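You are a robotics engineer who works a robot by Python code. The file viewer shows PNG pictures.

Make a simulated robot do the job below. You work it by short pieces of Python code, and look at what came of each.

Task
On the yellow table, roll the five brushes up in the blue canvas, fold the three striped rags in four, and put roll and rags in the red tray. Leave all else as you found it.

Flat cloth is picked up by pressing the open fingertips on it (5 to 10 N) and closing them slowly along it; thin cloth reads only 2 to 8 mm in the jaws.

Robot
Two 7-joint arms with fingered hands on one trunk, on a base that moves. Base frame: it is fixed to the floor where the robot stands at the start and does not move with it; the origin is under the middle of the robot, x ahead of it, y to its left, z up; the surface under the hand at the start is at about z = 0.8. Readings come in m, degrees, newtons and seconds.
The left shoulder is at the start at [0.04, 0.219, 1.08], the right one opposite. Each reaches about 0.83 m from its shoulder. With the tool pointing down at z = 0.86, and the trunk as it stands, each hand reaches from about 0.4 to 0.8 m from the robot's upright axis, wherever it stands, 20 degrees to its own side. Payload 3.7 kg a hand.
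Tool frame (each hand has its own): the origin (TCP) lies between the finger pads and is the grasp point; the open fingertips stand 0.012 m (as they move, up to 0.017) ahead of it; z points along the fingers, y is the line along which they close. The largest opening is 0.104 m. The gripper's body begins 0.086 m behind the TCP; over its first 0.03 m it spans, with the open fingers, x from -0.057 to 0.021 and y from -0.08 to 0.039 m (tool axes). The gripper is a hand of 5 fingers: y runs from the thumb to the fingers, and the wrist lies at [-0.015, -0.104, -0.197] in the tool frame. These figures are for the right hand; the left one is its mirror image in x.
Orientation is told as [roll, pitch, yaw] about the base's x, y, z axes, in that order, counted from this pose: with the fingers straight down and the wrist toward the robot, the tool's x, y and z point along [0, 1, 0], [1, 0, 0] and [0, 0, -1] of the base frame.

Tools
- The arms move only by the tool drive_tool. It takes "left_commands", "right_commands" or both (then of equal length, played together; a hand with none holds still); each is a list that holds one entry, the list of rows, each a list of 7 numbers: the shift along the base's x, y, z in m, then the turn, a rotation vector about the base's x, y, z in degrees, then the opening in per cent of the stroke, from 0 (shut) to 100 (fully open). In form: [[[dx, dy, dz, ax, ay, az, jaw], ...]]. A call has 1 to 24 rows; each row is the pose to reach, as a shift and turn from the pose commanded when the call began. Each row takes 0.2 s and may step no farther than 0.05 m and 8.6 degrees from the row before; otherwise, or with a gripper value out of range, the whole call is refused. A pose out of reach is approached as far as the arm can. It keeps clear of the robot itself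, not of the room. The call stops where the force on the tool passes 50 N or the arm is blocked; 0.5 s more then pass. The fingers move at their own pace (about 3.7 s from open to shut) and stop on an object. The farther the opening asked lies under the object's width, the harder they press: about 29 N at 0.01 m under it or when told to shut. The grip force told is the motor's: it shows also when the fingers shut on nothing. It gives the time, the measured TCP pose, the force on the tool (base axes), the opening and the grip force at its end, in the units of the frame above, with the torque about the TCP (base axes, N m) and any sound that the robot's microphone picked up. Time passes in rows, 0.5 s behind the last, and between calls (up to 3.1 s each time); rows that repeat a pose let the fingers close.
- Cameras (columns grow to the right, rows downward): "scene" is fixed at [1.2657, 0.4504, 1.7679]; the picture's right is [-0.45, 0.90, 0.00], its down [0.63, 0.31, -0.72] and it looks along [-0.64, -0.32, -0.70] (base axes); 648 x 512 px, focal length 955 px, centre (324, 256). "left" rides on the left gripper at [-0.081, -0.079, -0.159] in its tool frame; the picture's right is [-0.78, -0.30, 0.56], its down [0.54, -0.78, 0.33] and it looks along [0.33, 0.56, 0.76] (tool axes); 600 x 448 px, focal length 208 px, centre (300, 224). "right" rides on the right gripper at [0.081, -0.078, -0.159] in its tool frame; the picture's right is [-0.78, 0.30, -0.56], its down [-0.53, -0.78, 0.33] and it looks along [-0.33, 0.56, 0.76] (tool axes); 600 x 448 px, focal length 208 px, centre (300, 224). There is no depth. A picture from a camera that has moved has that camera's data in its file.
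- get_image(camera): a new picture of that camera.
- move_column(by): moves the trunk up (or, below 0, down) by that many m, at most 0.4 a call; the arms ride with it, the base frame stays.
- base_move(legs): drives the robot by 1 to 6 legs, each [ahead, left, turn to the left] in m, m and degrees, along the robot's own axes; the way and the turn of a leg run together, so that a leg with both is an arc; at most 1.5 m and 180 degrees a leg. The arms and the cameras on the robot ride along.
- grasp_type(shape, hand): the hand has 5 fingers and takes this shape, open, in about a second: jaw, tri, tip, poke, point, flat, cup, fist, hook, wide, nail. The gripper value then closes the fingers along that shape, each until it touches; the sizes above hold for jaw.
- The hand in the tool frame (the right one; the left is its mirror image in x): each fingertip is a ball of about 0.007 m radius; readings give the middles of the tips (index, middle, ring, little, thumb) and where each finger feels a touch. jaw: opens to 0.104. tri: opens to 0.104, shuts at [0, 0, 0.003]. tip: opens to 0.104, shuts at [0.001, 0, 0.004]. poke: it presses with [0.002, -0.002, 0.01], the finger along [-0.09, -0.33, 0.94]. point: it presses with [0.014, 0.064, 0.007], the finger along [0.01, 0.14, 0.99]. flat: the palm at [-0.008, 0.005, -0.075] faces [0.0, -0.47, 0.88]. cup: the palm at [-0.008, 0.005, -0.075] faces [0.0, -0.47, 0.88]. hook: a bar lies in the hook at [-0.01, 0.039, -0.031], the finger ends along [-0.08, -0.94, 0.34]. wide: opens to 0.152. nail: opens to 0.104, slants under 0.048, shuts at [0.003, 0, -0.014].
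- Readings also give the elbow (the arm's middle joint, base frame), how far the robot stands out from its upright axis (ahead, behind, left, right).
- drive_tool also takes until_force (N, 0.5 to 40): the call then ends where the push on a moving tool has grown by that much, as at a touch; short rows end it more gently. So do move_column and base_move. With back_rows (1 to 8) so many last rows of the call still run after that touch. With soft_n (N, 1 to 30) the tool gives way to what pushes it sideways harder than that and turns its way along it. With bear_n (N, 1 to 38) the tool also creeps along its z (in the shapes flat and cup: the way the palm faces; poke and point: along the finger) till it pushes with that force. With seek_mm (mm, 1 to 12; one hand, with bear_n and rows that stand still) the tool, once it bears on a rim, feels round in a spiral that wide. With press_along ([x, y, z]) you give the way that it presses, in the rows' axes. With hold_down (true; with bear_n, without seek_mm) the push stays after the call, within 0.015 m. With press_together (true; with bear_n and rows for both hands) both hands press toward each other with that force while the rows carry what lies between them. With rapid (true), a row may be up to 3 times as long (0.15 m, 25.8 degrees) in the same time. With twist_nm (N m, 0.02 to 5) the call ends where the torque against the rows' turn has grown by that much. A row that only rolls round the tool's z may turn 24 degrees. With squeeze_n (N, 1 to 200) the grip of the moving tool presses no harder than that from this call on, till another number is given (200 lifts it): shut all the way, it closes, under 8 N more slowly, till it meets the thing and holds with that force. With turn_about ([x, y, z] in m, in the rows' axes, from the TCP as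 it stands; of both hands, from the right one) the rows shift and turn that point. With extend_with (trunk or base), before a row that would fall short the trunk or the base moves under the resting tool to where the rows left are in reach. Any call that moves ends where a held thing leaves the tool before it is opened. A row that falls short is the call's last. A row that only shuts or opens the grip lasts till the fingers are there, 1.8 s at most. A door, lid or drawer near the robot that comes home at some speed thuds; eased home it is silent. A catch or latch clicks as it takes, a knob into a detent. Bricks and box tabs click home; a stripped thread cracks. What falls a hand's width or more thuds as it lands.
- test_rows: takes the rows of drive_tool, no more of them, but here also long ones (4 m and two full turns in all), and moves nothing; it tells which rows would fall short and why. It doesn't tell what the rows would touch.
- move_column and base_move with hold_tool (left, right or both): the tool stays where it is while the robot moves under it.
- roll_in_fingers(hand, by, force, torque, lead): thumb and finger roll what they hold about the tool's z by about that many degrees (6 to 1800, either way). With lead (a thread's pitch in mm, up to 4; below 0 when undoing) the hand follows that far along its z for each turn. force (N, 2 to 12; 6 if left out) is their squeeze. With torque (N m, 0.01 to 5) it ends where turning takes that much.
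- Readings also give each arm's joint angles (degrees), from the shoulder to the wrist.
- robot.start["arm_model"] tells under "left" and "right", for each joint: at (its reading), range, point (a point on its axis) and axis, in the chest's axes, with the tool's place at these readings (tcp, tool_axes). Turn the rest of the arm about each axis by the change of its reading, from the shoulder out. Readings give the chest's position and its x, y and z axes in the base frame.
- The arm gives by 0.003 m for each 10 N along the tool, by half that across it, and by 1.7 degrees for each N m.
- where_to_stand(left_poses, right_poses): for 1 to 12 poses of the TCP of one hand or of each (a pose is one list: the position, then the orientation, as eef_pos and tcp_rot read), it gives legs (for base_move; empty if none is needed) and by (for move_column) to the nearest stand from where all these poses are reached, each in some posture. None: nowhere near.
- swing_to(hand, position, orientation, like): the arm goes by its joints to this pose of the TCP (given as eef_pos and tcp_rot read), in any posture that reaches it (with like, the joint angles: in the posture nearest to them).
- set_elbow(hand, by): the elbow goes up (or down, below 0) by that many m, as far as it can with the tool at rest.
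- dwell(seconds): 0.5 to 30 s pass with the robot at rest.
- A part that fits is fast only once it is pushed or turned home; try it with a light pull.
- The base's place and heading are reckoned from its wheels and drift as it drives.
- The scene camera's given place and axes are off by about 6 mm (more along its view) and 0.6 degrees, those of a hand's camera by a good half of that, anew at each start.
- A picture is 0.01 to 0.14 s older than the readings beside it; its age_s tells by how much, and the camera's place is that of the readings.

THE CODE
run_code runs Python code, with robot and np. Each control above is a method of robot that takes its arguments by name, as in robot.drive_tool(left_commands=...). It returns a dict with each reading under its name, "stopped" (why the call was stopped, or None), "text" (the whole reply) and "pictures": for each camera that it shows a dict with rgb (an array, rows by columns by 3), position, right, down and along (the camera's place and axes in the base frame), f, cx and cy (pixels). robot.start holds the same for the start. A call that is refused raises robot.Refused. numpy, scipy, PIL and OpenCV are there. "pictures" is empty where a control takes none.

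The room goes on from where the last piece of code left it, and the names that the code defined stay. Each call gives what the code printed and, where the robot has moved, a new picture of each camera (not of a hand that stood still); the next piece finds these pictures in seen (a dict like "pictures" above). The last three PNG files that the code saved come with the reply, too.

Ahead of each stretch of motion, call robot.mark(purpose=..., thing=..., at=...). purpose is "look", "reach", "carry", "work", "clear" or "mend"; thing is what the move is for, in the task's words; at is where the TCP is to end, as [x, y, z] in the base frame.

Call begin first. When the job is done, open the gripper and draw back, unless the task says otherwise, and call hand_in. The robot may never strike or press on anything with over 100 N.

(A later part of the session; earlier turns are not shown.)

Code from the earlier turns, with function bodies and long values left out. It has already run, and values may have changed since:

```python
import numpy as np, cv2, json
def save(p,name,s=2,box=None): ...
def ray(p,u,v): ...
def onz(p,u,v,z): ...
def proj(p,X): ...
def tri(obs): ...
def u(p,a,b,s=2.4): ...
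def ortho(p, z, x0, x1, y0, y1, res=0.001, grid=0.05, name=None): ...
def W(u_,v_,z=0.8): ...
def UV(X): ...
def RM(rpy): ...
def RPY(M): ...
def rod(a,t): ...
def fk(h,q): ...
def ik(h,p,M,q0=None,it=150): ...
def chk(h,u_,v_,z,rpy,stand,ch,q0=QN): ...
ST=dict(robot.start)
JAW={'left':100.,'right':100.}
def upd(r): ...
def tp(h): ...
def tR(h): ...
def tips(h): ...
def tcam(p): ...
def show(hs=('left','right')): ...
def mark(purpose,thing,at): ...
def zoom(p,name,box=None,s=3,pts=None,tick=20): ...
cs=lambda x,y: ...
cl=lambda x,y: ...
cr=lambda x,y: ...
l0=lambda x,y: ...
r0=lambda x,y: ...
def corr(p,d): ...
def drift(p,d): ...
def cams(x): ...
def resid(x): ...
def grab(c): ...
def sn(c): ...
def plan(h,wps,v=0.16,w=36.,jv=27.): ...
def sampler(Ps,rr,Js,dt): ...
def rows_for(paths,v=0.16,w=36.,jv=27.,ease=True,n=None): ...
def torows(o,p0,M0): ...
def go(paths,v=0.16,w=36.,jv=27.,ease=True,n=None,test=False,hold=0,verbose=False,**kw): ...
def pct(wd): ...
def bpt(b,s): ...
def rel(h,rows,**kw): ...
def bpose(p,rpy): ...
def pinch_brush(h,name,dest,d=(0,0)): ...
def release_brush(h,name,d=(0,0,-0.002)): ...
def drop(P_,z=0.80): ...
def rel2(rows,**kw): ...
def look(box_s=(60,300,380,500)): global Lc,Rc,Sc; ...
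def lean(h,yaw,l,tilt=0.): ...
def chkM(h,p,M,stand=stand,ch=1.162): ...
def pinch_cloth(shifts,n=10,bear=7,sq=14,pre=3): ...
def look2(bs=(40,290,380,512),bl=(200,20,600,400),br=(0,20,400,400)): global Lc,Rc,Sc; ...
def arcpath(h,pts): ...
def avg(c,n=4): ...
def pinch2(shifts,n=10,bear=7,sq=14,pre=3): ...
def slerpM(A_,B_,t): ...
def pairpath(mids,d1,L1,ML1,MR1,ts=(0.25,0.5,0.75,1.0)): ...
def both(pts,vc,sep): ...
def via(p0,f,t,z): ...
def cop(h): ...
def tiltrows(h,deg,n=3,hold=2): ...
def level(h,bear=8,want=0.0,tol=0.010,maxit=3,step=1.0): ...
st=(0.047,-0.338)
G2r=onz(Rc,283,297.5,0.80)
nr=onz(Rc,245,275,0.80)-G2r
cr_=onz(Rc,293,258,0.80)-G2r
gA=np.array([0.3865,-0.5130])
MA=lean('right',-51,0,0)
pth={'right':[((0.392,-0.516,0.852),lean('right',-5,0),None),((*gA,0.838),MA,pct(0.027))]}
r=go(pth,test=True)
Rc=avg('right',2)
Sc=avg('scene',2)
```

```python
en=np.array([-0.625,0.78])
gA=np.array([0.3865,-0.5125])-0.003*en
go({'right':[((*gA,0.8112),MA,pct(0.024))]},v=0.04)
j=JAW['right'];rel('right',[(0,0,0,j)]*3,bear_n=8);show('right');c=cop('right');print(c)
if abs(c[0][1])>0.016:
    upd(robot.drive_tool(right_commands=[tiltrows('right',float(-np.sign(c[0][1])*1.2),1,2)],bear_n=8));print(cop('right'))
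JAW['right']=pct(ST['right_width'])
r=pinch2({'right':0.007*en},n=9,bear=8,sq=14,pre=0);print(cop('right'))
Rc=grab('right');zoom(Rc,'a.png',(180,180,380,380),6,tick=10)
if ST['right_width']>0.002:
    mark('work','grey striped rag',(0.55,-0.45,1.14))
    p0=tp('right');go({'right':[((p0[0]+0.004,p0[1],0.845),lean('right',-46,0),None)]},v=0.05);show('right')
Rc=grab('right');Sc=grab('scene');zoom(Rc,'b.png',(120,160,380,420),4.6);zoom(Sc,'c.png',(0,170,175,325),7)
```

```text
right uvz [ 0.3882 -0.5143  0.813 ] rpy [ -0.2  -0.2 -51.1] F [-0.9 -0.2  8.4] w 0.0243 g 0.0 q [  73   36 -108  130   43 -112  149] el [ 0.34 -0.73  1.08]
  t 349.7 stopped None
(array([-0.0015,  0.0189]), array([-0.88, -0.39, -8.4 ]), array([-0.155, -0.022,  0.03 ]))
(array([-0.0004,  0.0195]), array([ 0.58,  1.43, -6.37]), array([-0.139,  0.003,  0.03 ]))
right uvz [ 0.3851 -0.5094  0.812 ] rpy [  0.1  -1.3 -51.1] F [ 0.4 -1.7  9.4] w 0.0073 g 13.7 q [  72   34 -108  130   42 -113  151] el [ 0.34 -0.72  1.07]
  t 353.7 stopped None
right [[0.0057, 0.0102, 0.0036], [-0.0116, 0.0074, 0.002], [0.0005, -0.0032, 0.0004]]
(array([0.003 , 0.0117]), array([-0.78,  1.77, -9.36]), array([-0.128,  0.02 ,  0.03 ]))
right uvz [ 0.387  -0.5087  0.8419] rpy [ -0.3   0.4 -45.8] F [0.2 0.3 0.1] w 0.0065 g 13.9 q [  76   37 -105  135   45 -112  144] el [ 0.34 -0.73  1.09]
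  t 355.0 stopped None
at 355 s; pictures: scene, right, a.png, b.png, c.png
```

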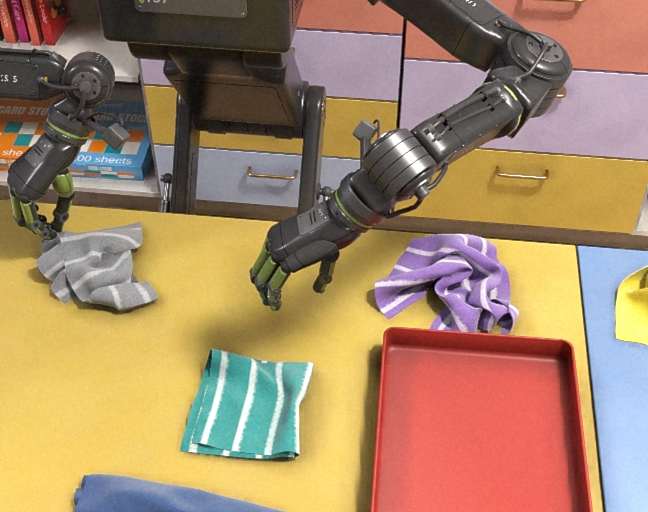

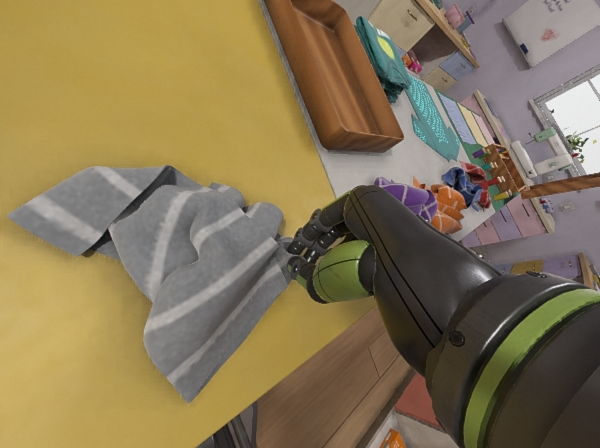

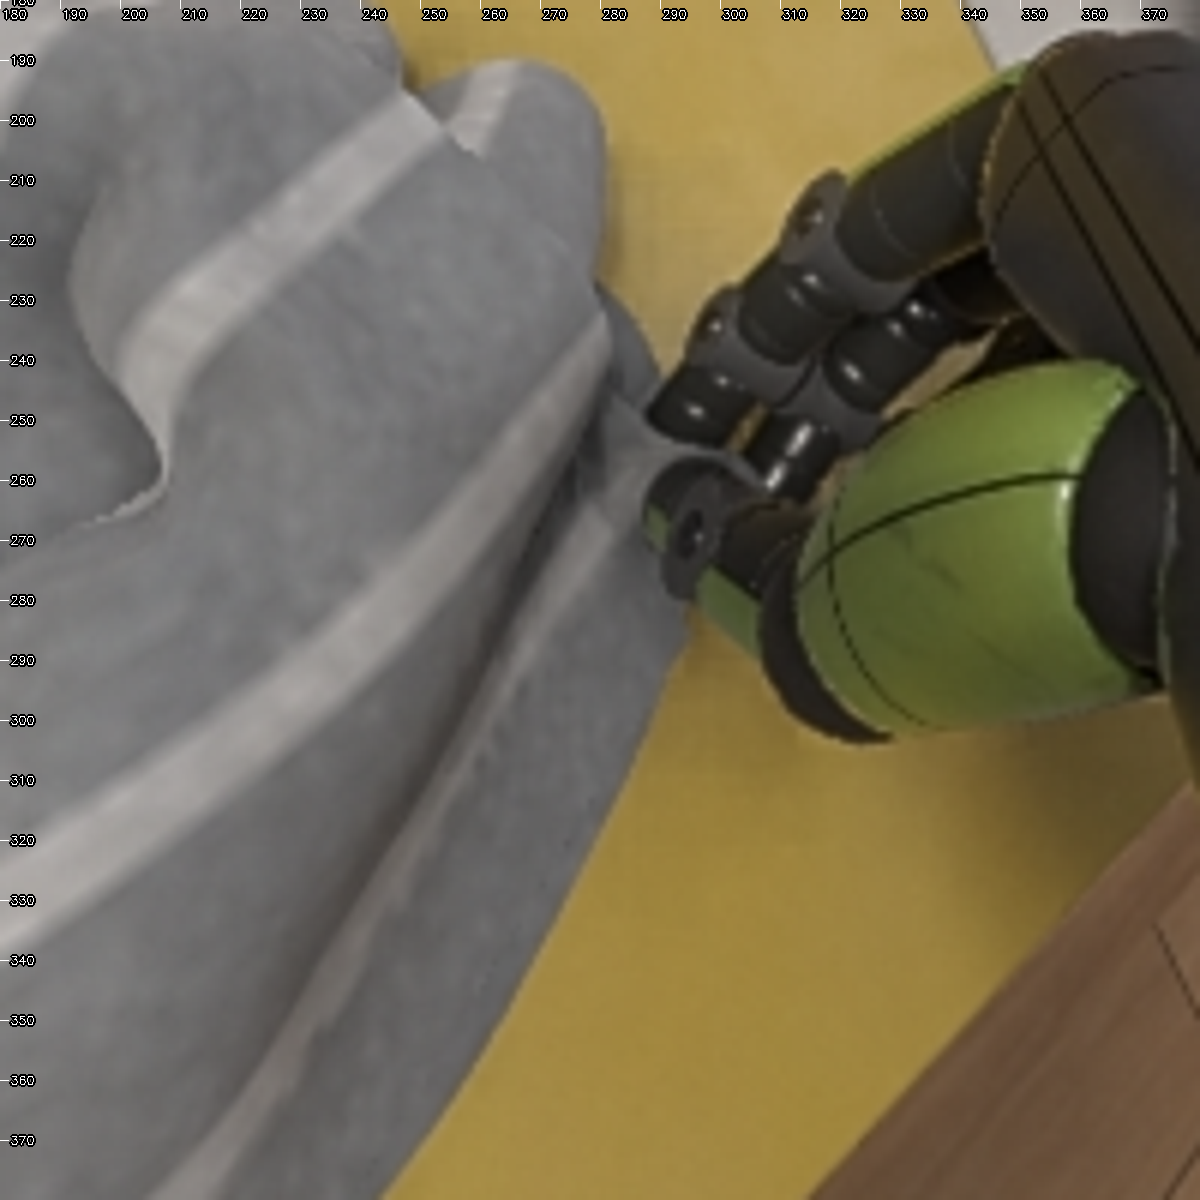

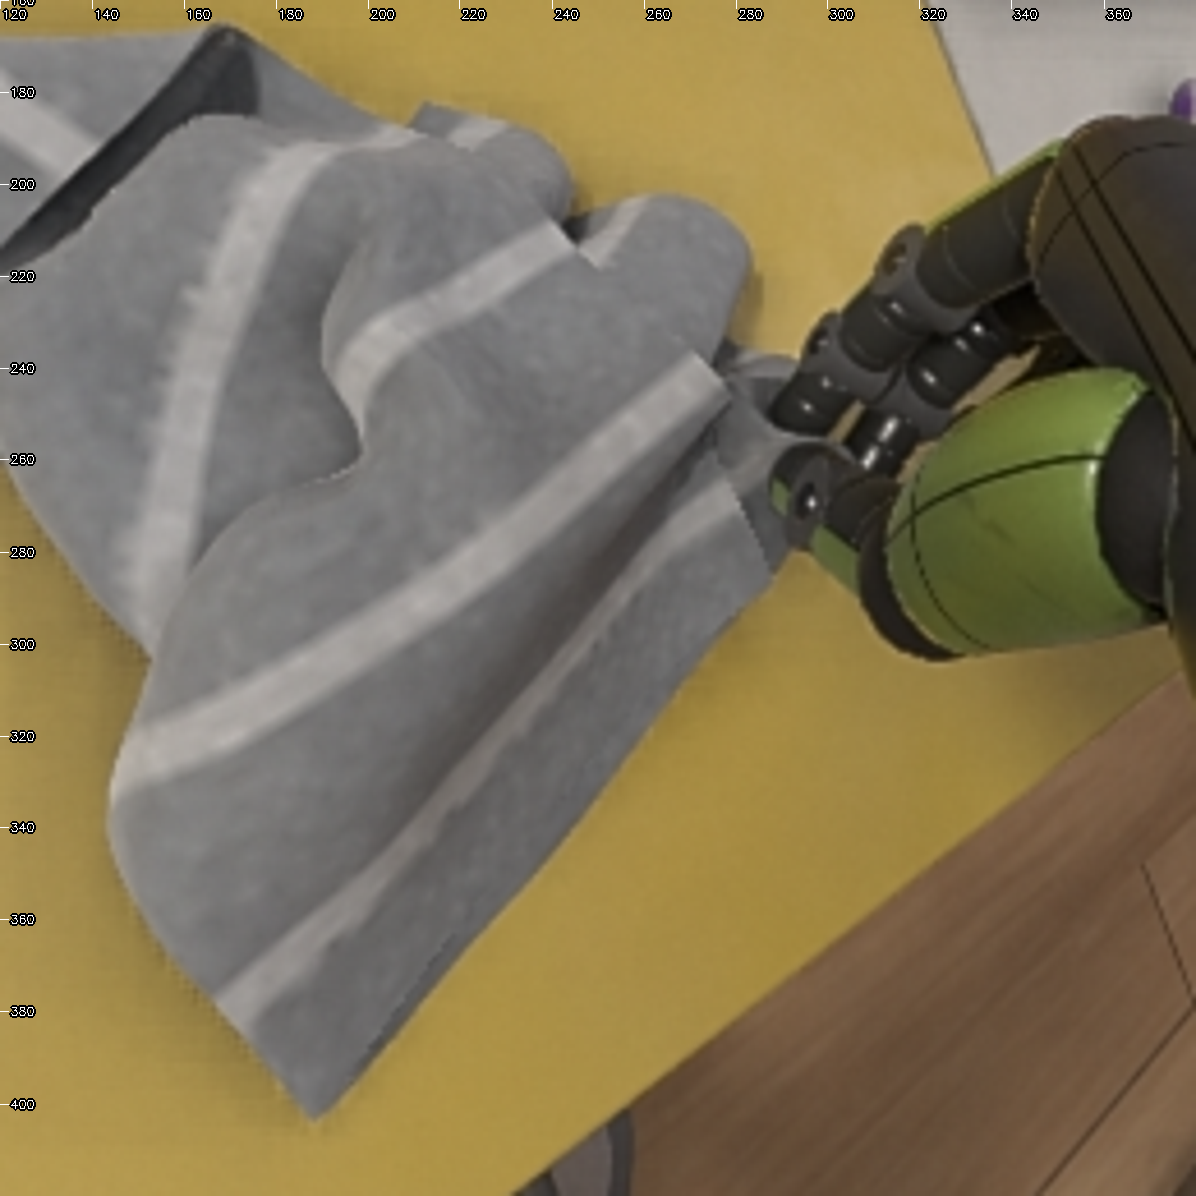

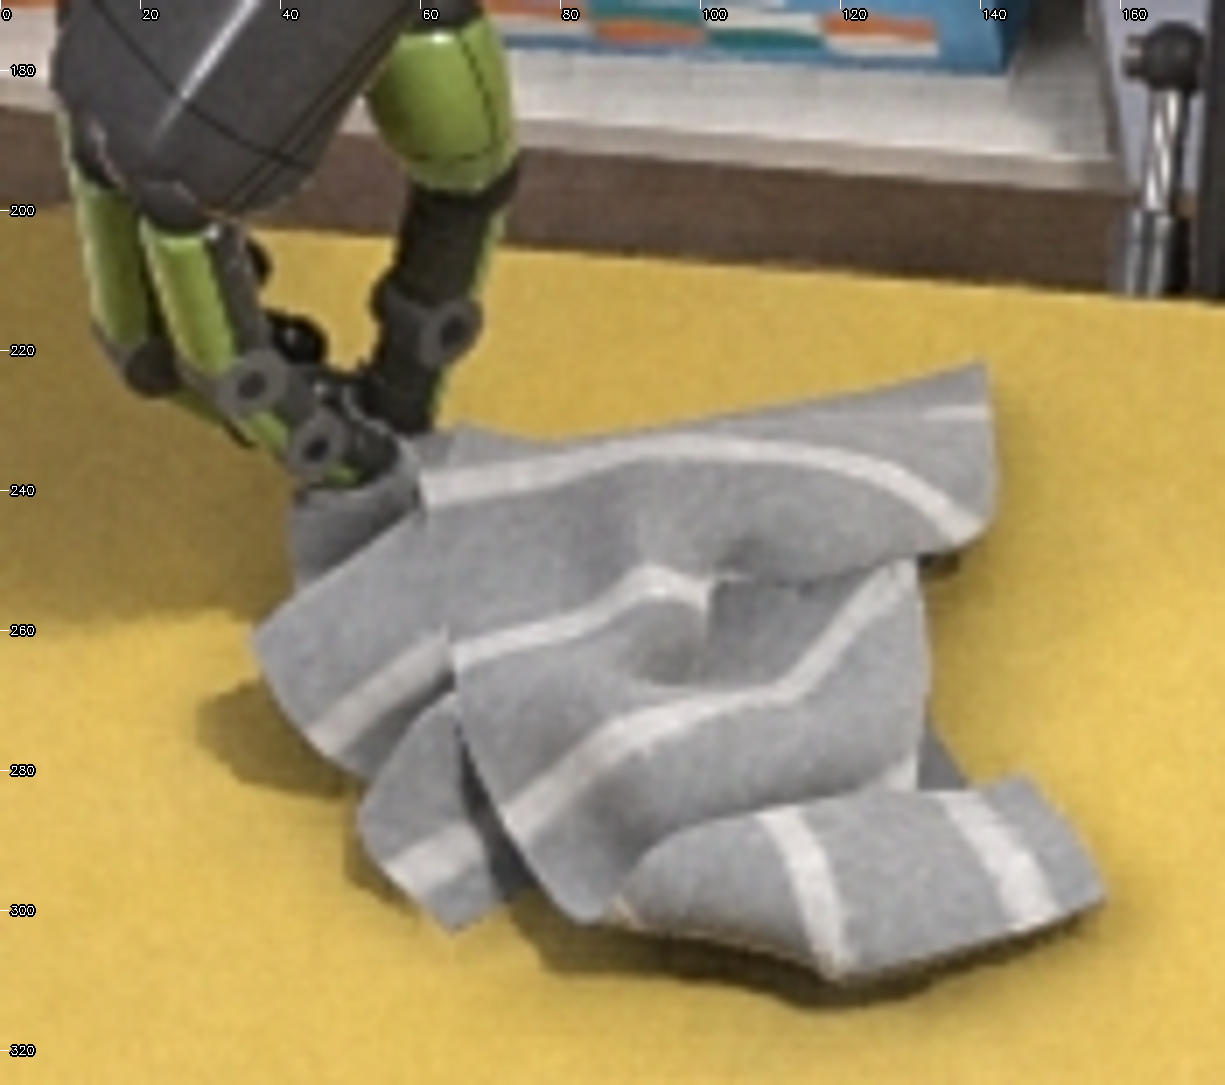

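```python
pth={'right':[((0.42,-0.485,0.95),lean('right',-22,0,0),None),((0.465,-0.455,1.07),lean('right',15,3,6),None),((0.50,-0.435,1.15),lean('right',52,3,14),None),((0.51,-0.43,1.16),lean('right',85,0,22),None)],
     'left':[((0.515,-0.135,0.915),RM([-8,-2,-62]),None),((0.50,-0.16,0.935),RM([-24,0,-42]),None),((0.485,-0.20,0.955),RM([-42,0,-20]),None),((0.47,-0.24,0.965),RM([-56,0,-5]),pct(0.034))]}
r=go(pth,test=True)
if 'every row' in r['text']:
    go(pth,v=0.13,w=32);show()
Lc=grab('left');Rc=grab('right');Sc=grab('scene')
L_a=avg('left',2)
zoom(L_a,'a.png',(300,60,600,360),4,tick=20);zoom(Rc,'b.png',(60,170,340,448),4.3);zoom(Sc,'c.png',(0,90,220,350),5)
```

```text
20 rows: every row is in reach
left fingertips at the last pose, as now bent (base frame): [[0.55, -0.071, 0.968], [0.548, -0.062, 0.954], [0.546, -0.05, 0.942], [0.543, -0.032, 0.937], [0.496, -0.081, 0.963]]
right fingertips at the last pose, as now bent (base frame): [[0.616, -0.229, 1.161], [0.633, -0.228, 1.161], [0.65, -0.227, 1.162], [0.666, -0.226, 1.174], [0.624, -0.241, 1.159]]
left uvz [ 0.4702 -0.2398  0.9652] rpy [-55.9   0.2  -4.9] F [-0.2  0.1  0.3] w 0.0338 g 0.0 q [ 44  66 -57 126  68 -28  70] el [0.19 0.17 1.07]
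right uvz [ 0.5107 -0.4307  1.1592] rpy [  0.4 -22.5  84.8] F [-0.1  0.1 -0.3] w 0.003 g 14.3 q [ 95  49 -70  93 131 -66 -39] el [ 0.31 -0.78  1.18]
  t 360.1 stopped None
at 362 s; pictures: scene, right, left, a.png, b.png, c.png
```

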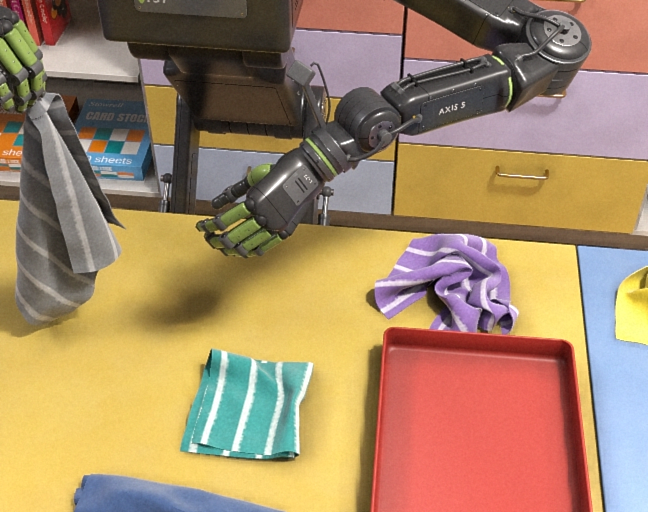

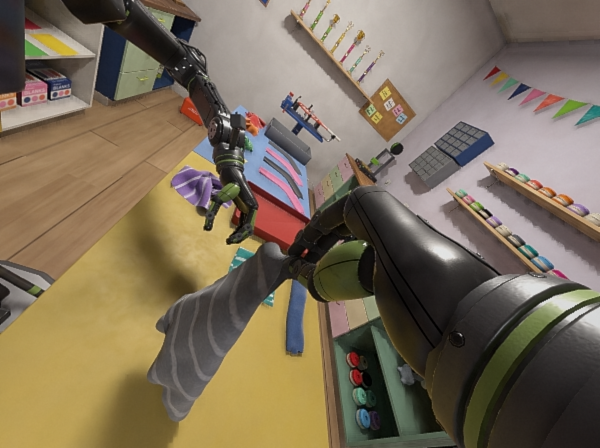

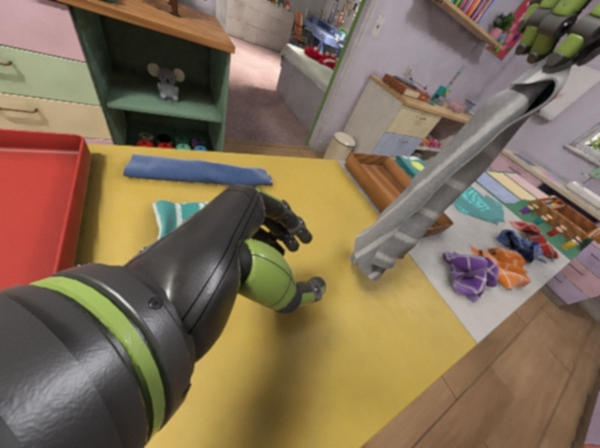

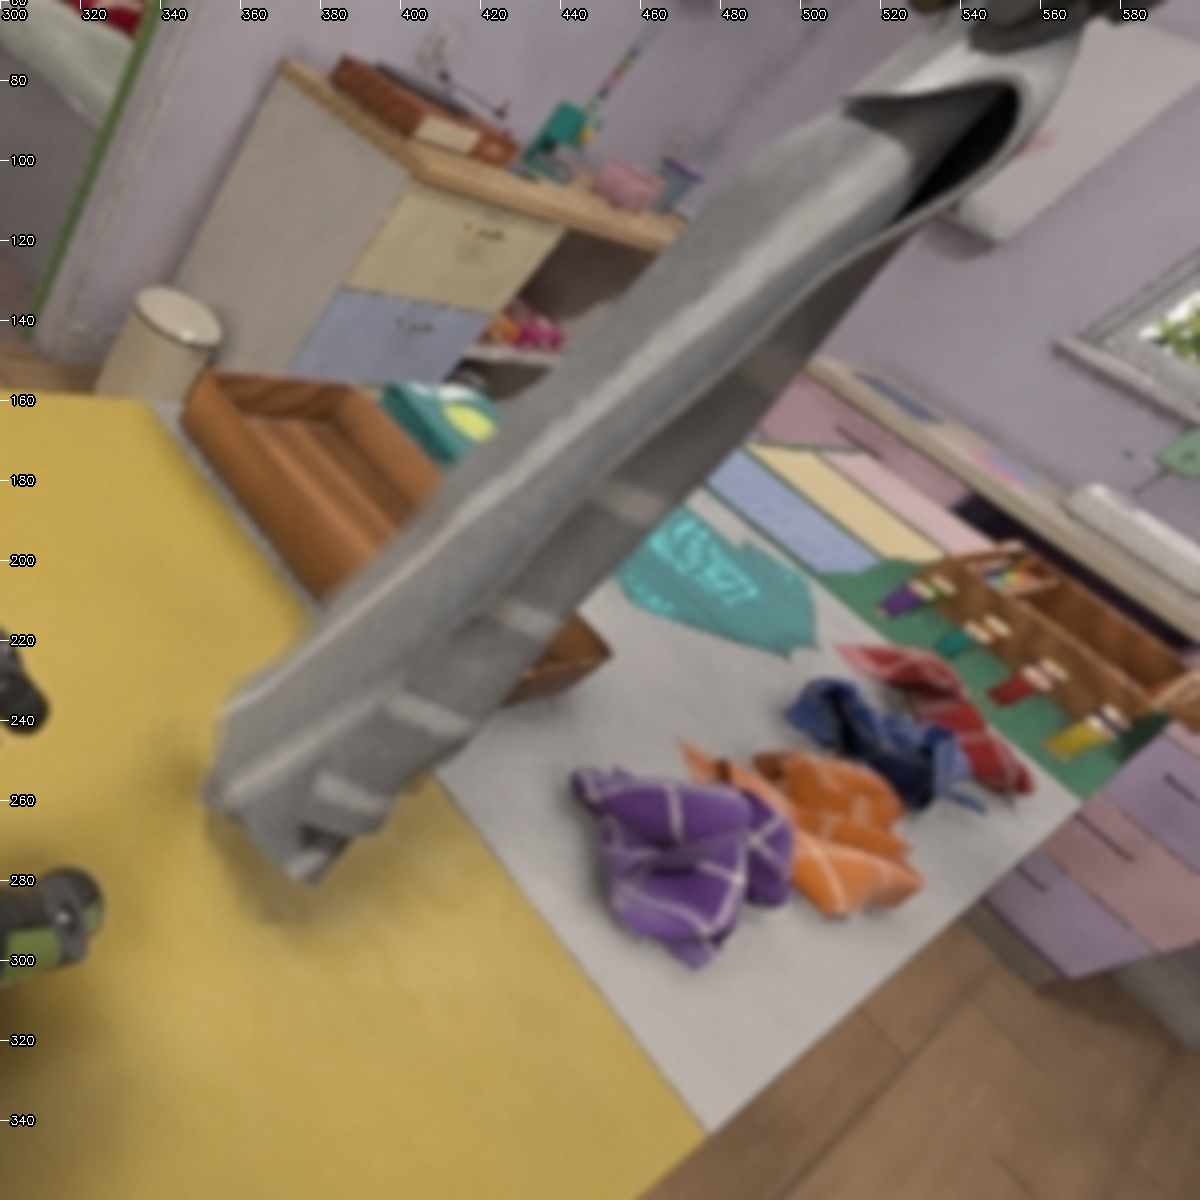

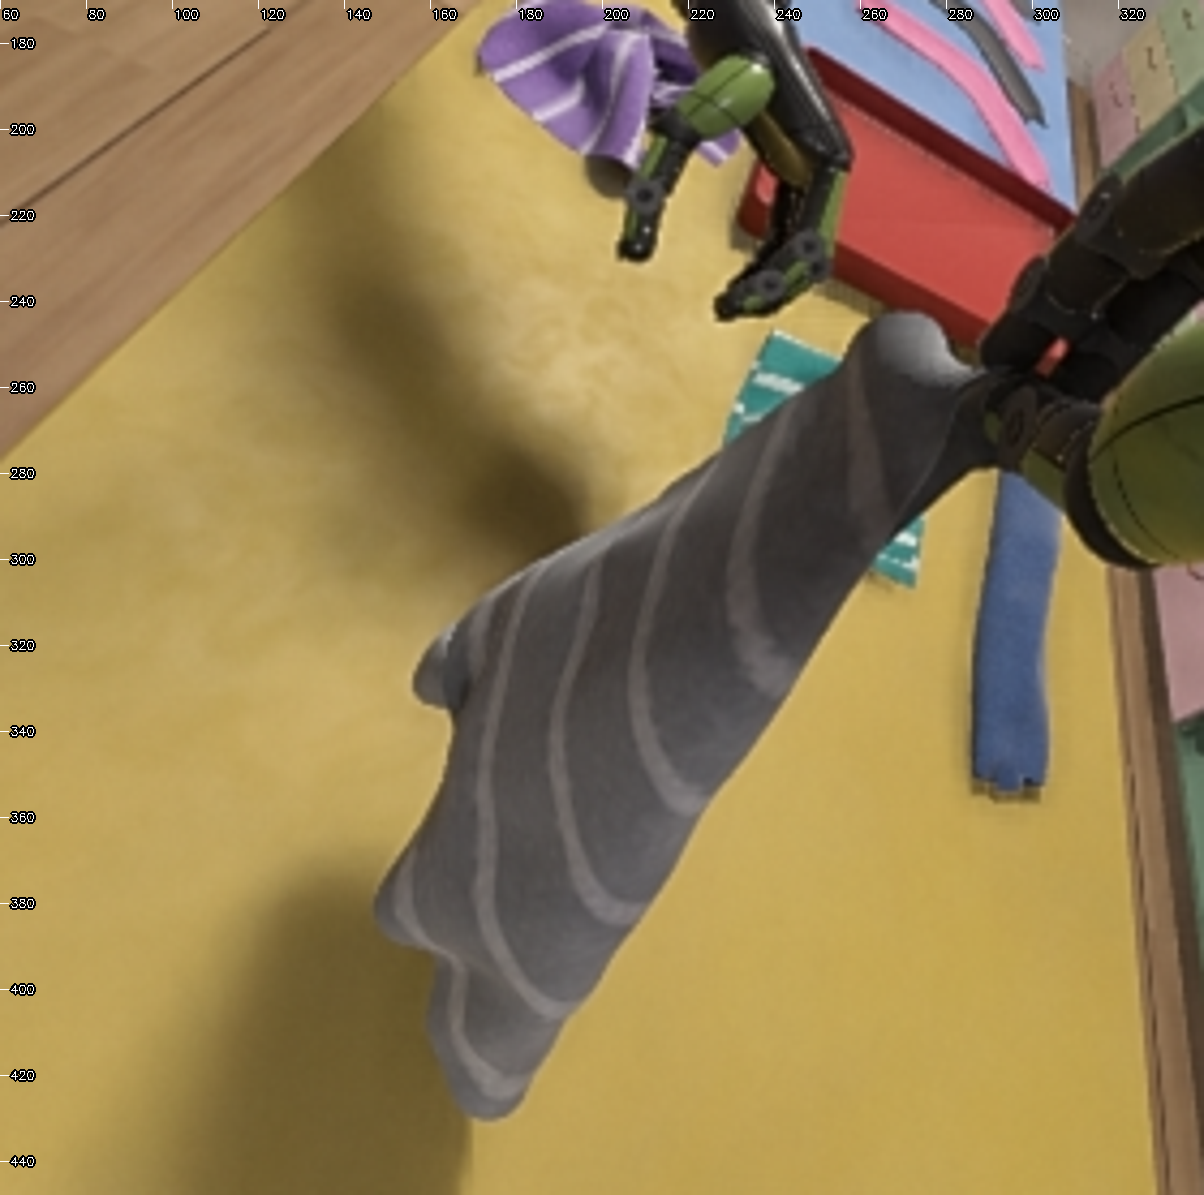

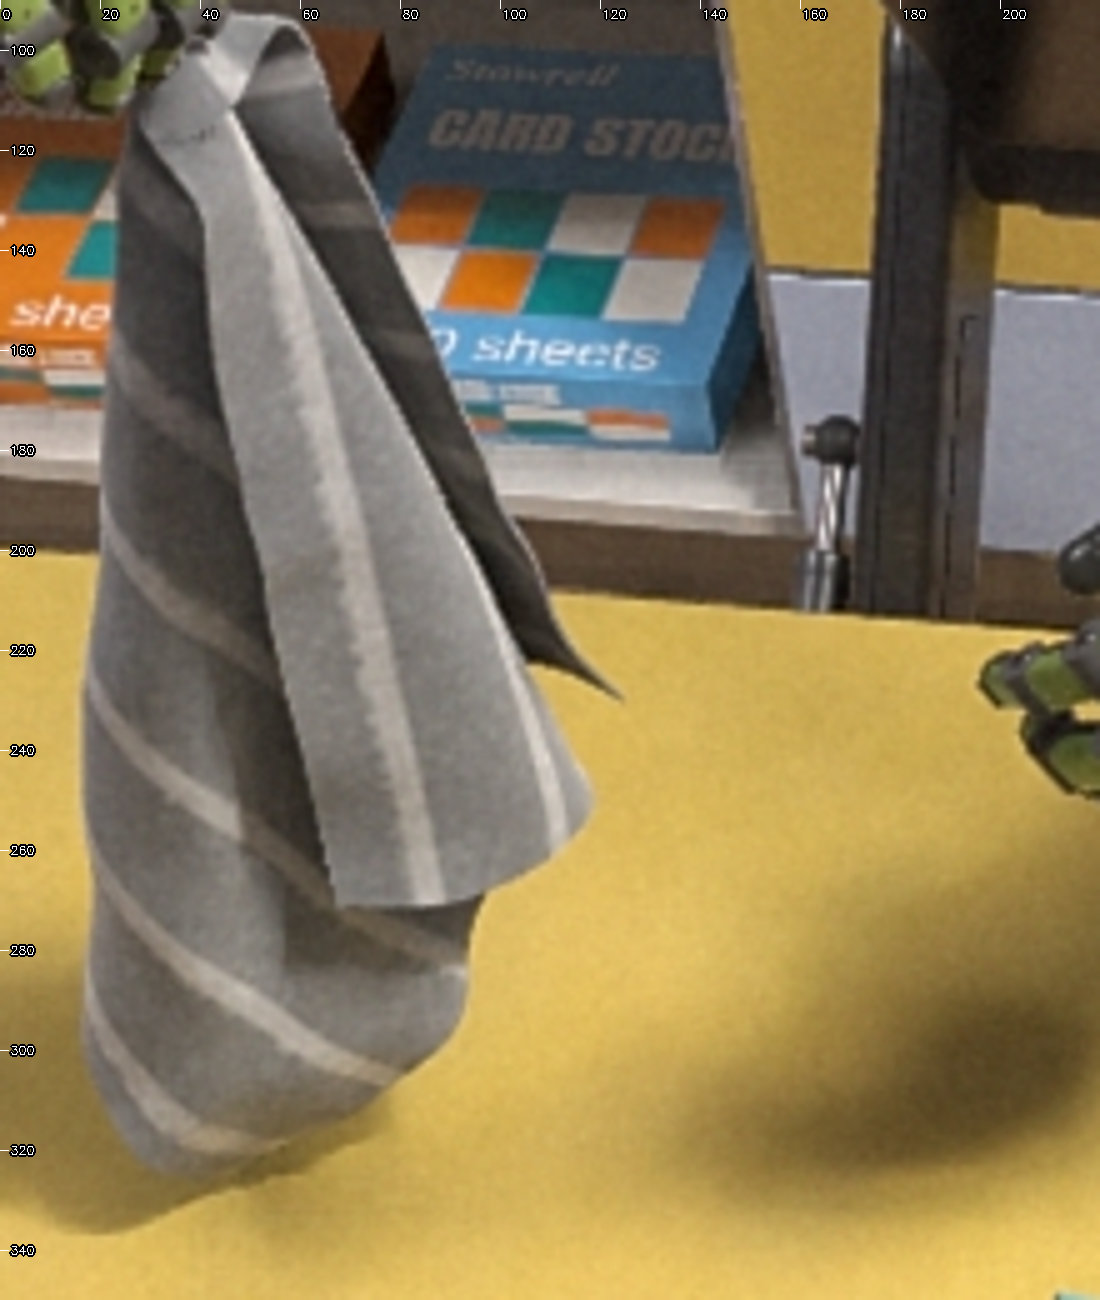

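```python
for _ in range(6): Sc=grab('scene')
Sc=avg('scene',2);L_a=avg('left',3);Rc=avg('right',2);S2=grab('scene')
print(np.abs(S2['rgb'][90:330,0:140].astype(float)-Sc['rgb'][90:330,0:140]).mean())
zoom(L_a,'a.png',(335,160,475,295),8.5,tick=10);zoom(Rc,'b.png',(130,270,250,400),9,tick=10);zoom(Sc,'c.png',(40,150,150,300),8,tick=10)
```

```text
2.0676785714285715
at 364 s; pictures: a.png, b.png, c.png
```

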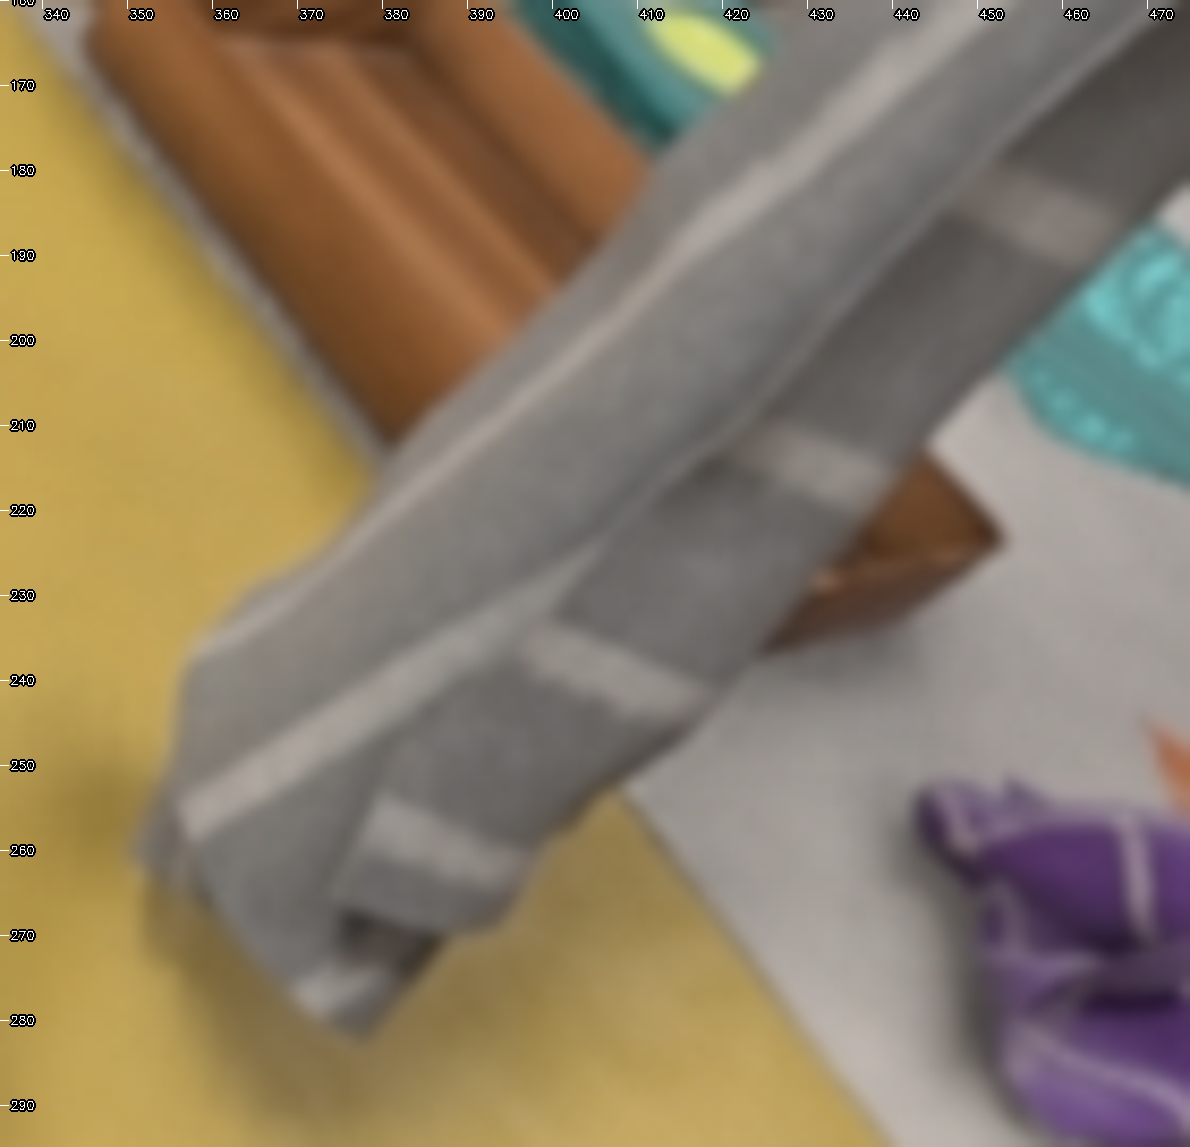

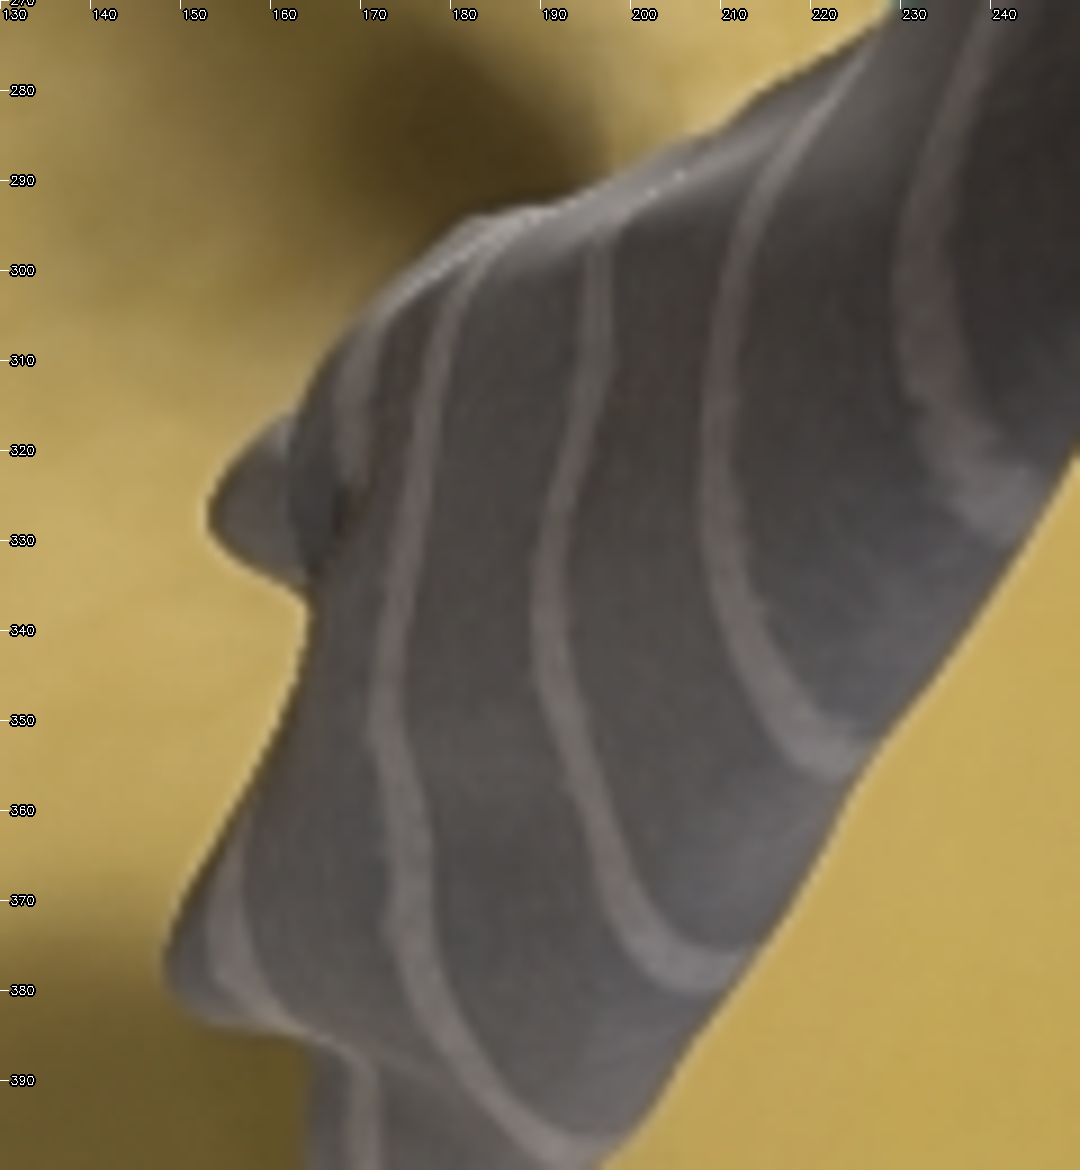

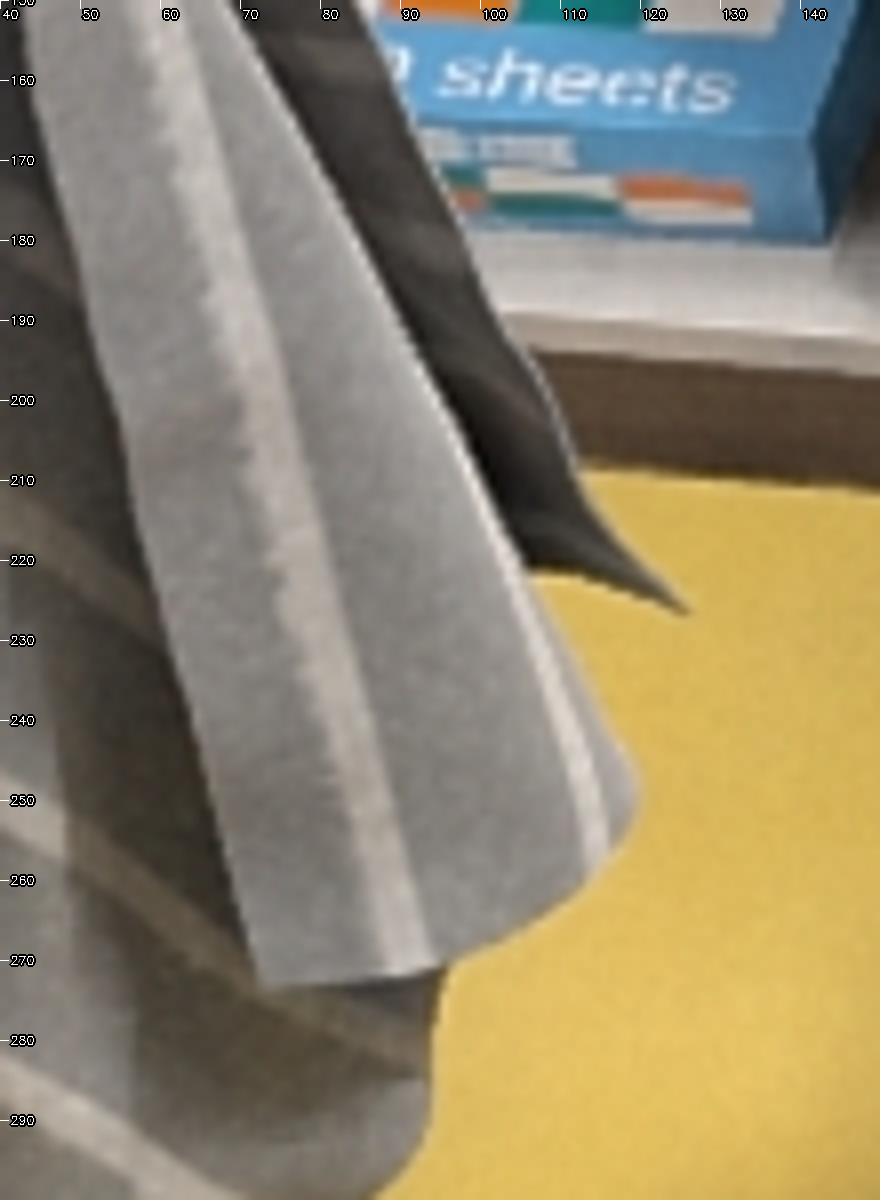

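```python
print('G4',tri([(Sc,126.5,227),(L_a,374,265.5)]))
print('s1',tri([(Sc,116.5,217),(L_a,378.5,255.5)]))
print('s2',tri([(Sc,108,198),(L_a,397,236)]))
print('s3',tri([(Sc,96.5,177),(L_a,421,211)]))
print('G5 s6',tri([(Sc,114.5,258),(L_a,357.5,257)]),'s7',tri([(Sc,91.5,271),(L_a,357.5,237.5)]))
print('tube',tri([(Rc,153,327),(L_a,378,282)]), tri([(Rc,162,325),(L_a,393,268)]))
print('G4 bottom back',tri([(Sc,106,221),(L_a,390,269)]))
pR=tp('right');
for q in [(374,265.5),(393,268),(397,262)]:
    o,d=ray(L_a,*q);d/=np.linalg.norm(d);print(q,[(o+d*t).round(3).tolist() for t in (0.33,0.35,0.37)])
```

```text
G4 (array([ 0.4635, -0.3633,  0.9257]), array([0.0019, 0.0019]))
s1 (array([ 0.469 , -0.3693,  0.9425]), array([0.0066, 0.0066]))
s2 (array([ 0.4739, -0.3742,  0.9787]), array([0.0058, 0.0058]))
s3 (array([ 0.4799, -0.3816,  1.0174]), array([0.0049, 0.0049]))
G5 s6 (array([ 0.4929, -0.3751,  0.896 ]), array([0.0024, 0.0024])) s7 (array([ 0.5247, -0.3949,  0.9005]), array([0.003, 0.003]))
tube (array([ 0.4502, -0.4084,  0.8703]), array([0.0035, 0.0035])) (array([ 0.4563, -0.4156,  0.9054]), array([0.0025, 0.0025]))
G4 bottom back (array([ 0.4535, -0.3934,  0.9222]), array([0.0035, 0.0035]))
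(374, 265.5) [[0.469, -0.379, 0.909], [0.474, -0.394, 0.895], [0.478, -0.408, 0.882]]
(393, 268) [[0.454, -0.395, 0.922], [0.458, -0.41, 0.91], [0.461, -0.426, 0.898]]
(397, 262) [[0.459, -0.4, 0.93], [0.462, -0.416, 0.918], [0.466, -0.431, 0.906]]
at 364 s; pictures: none, as the robot has not moved
```

```python
MD=RM([-64,0,-16]);G=np.array([0.4613,-0.390,0.943]);Pg=G-0.007*MD[:,1]
mark('reach','grey striped rag',Pg)
pth={'left':[(Pg-0.055*MD[:,2],MD,pct(0.032))]}
r=go(pth,test=True)
if 'every row' in r['text']: go(pth,v=0.10);show('left')
L_b=avg('left',3);Sc=grab('scene')
zoom(L_b,'a.png',(270,140,430,300),7.5,tick=10,pts=np.r_[tips('left'),[G]]);zoom(Sc,'c.png',(60,150,190,280),8,tick=10,pts=np.r_[tips('left'),[G]])
```

```text
5 rows: every row is in reach
left fingertips at the last pose, as now bent (base frame): [[0.578, -0.172, 0.971], [0.578, -0.165, 0.955], [0.578, -0.154, 0.942], [0.579, -0.136, 0.934], [0.529, -0.172, 0.965]]
left uvz [ 0.4677 -0.3416  0.9673] rpy [-63.9  -0.2 -16. ] F [-0.3 -0.1  0.1] w 0.0327 g 0.0 q [ 47  49 -61 117  75 -28  61] el [0.25 0.11 1.01]
  t 365.4 stopped None
at 365 s; pictures: scene, left, a.png, c.png
```

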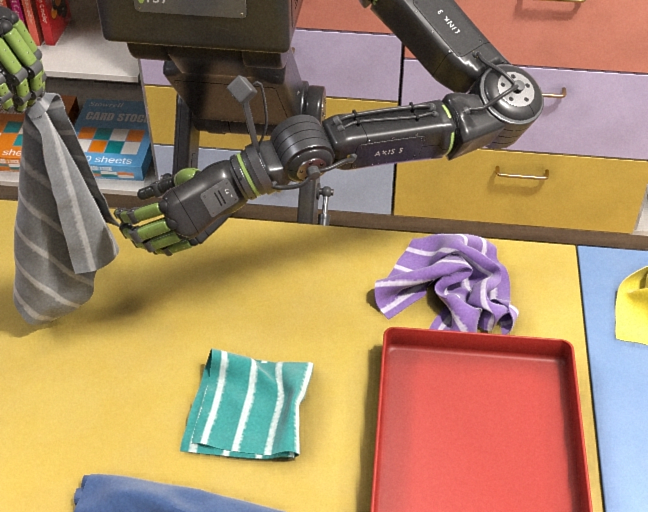

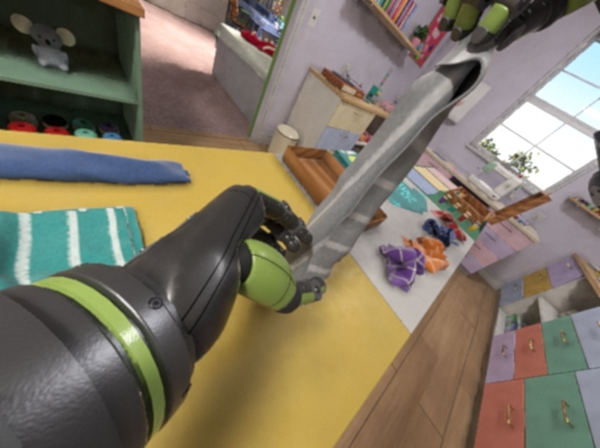

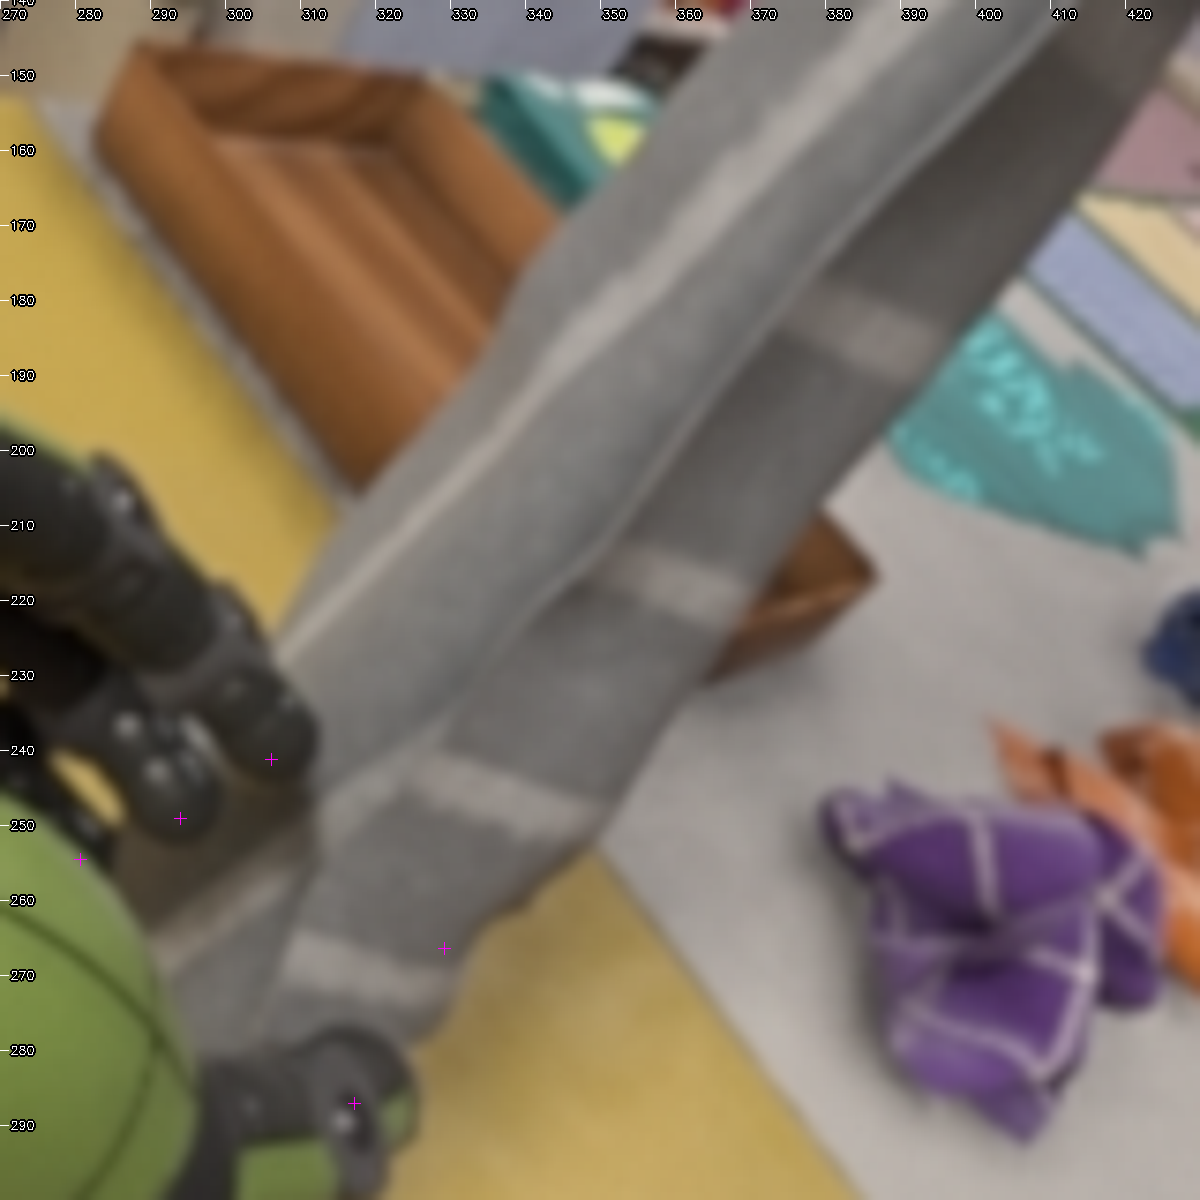

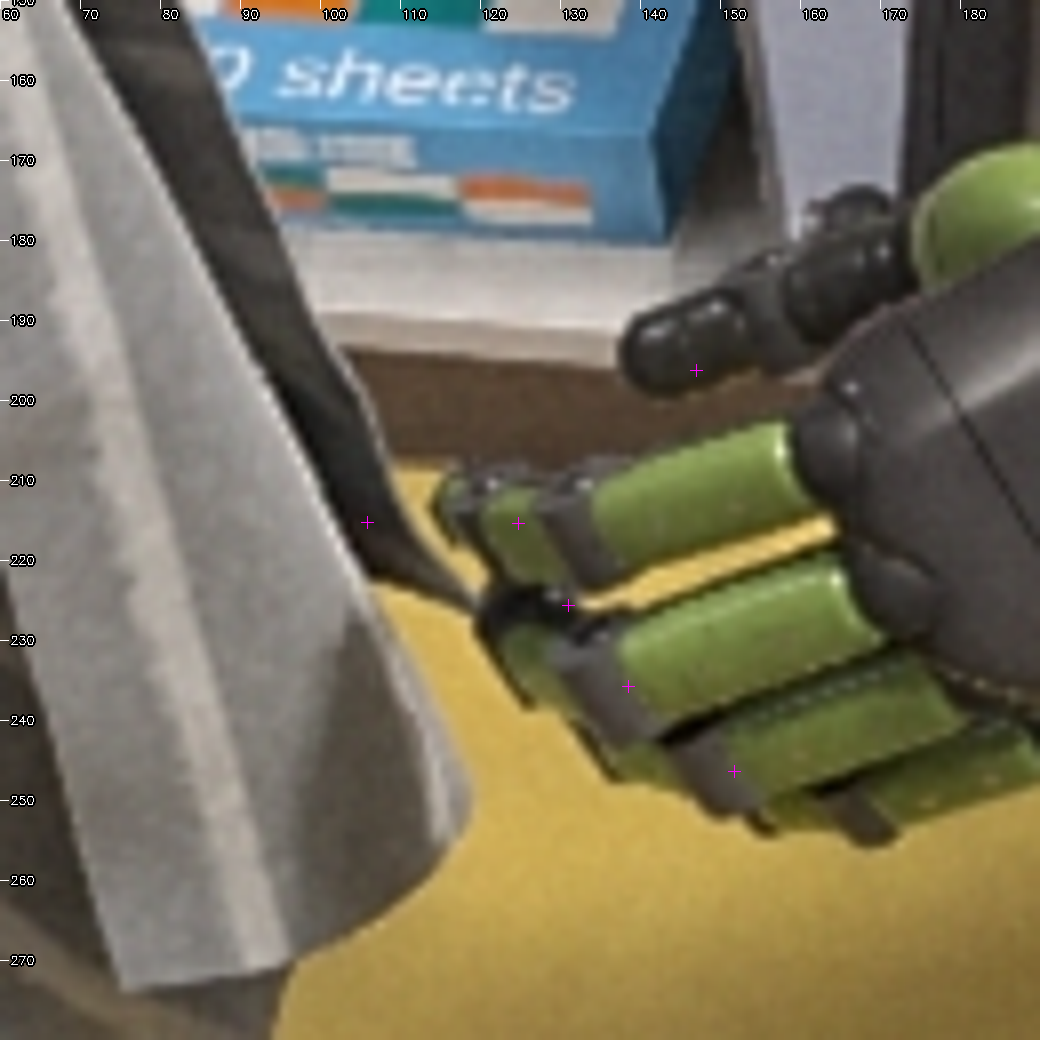

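```python
show(['left','right'])
import inspect
pl=avg('left',3); ps=avg('scene',3)
zoom(pl,'a.png',(200,130,480,340),4,pts=[G]+list(tips('left')))
zoom(ps,'b.png',(0,0,648,512),2)
print(G,Pg,MD)
```

```text
left uvz [ 0.4677 -0.3416  0.9673] rpy [-63.9  -0.2 -16. ] F [-0.3 -0.1  0.1] w 0.0327 g 0.0 q [ 47  49 -61 117  75 -28  61] el [0.25 0.11 1.01]
right uvz [ 0.5106 -0.431   1.1594] rpy [  0.4 -22.5  84.7] F [ 0.   0.1 -0.3] w 0.003 g 14.3 q [ 95  49 -70  93 131 -66 -39] el [ 0.31 -0.78  1.18]
  t 365.4 stopped None
[ 0.4613 -0.39    0.943 ] [ 0.45457117 -0.38807054  0.943     ] [[ 1.20831464e-01  9.61261696e-01 -2.47741214e-01]
 [ 4.21389392e-01 -2.75637356e-01 -8.63976289e-01]
 [-8.98794046e-01  1.38777878e-17 -4.38371147e-01]]
at 365 s; pictures: a.png, b.png
```

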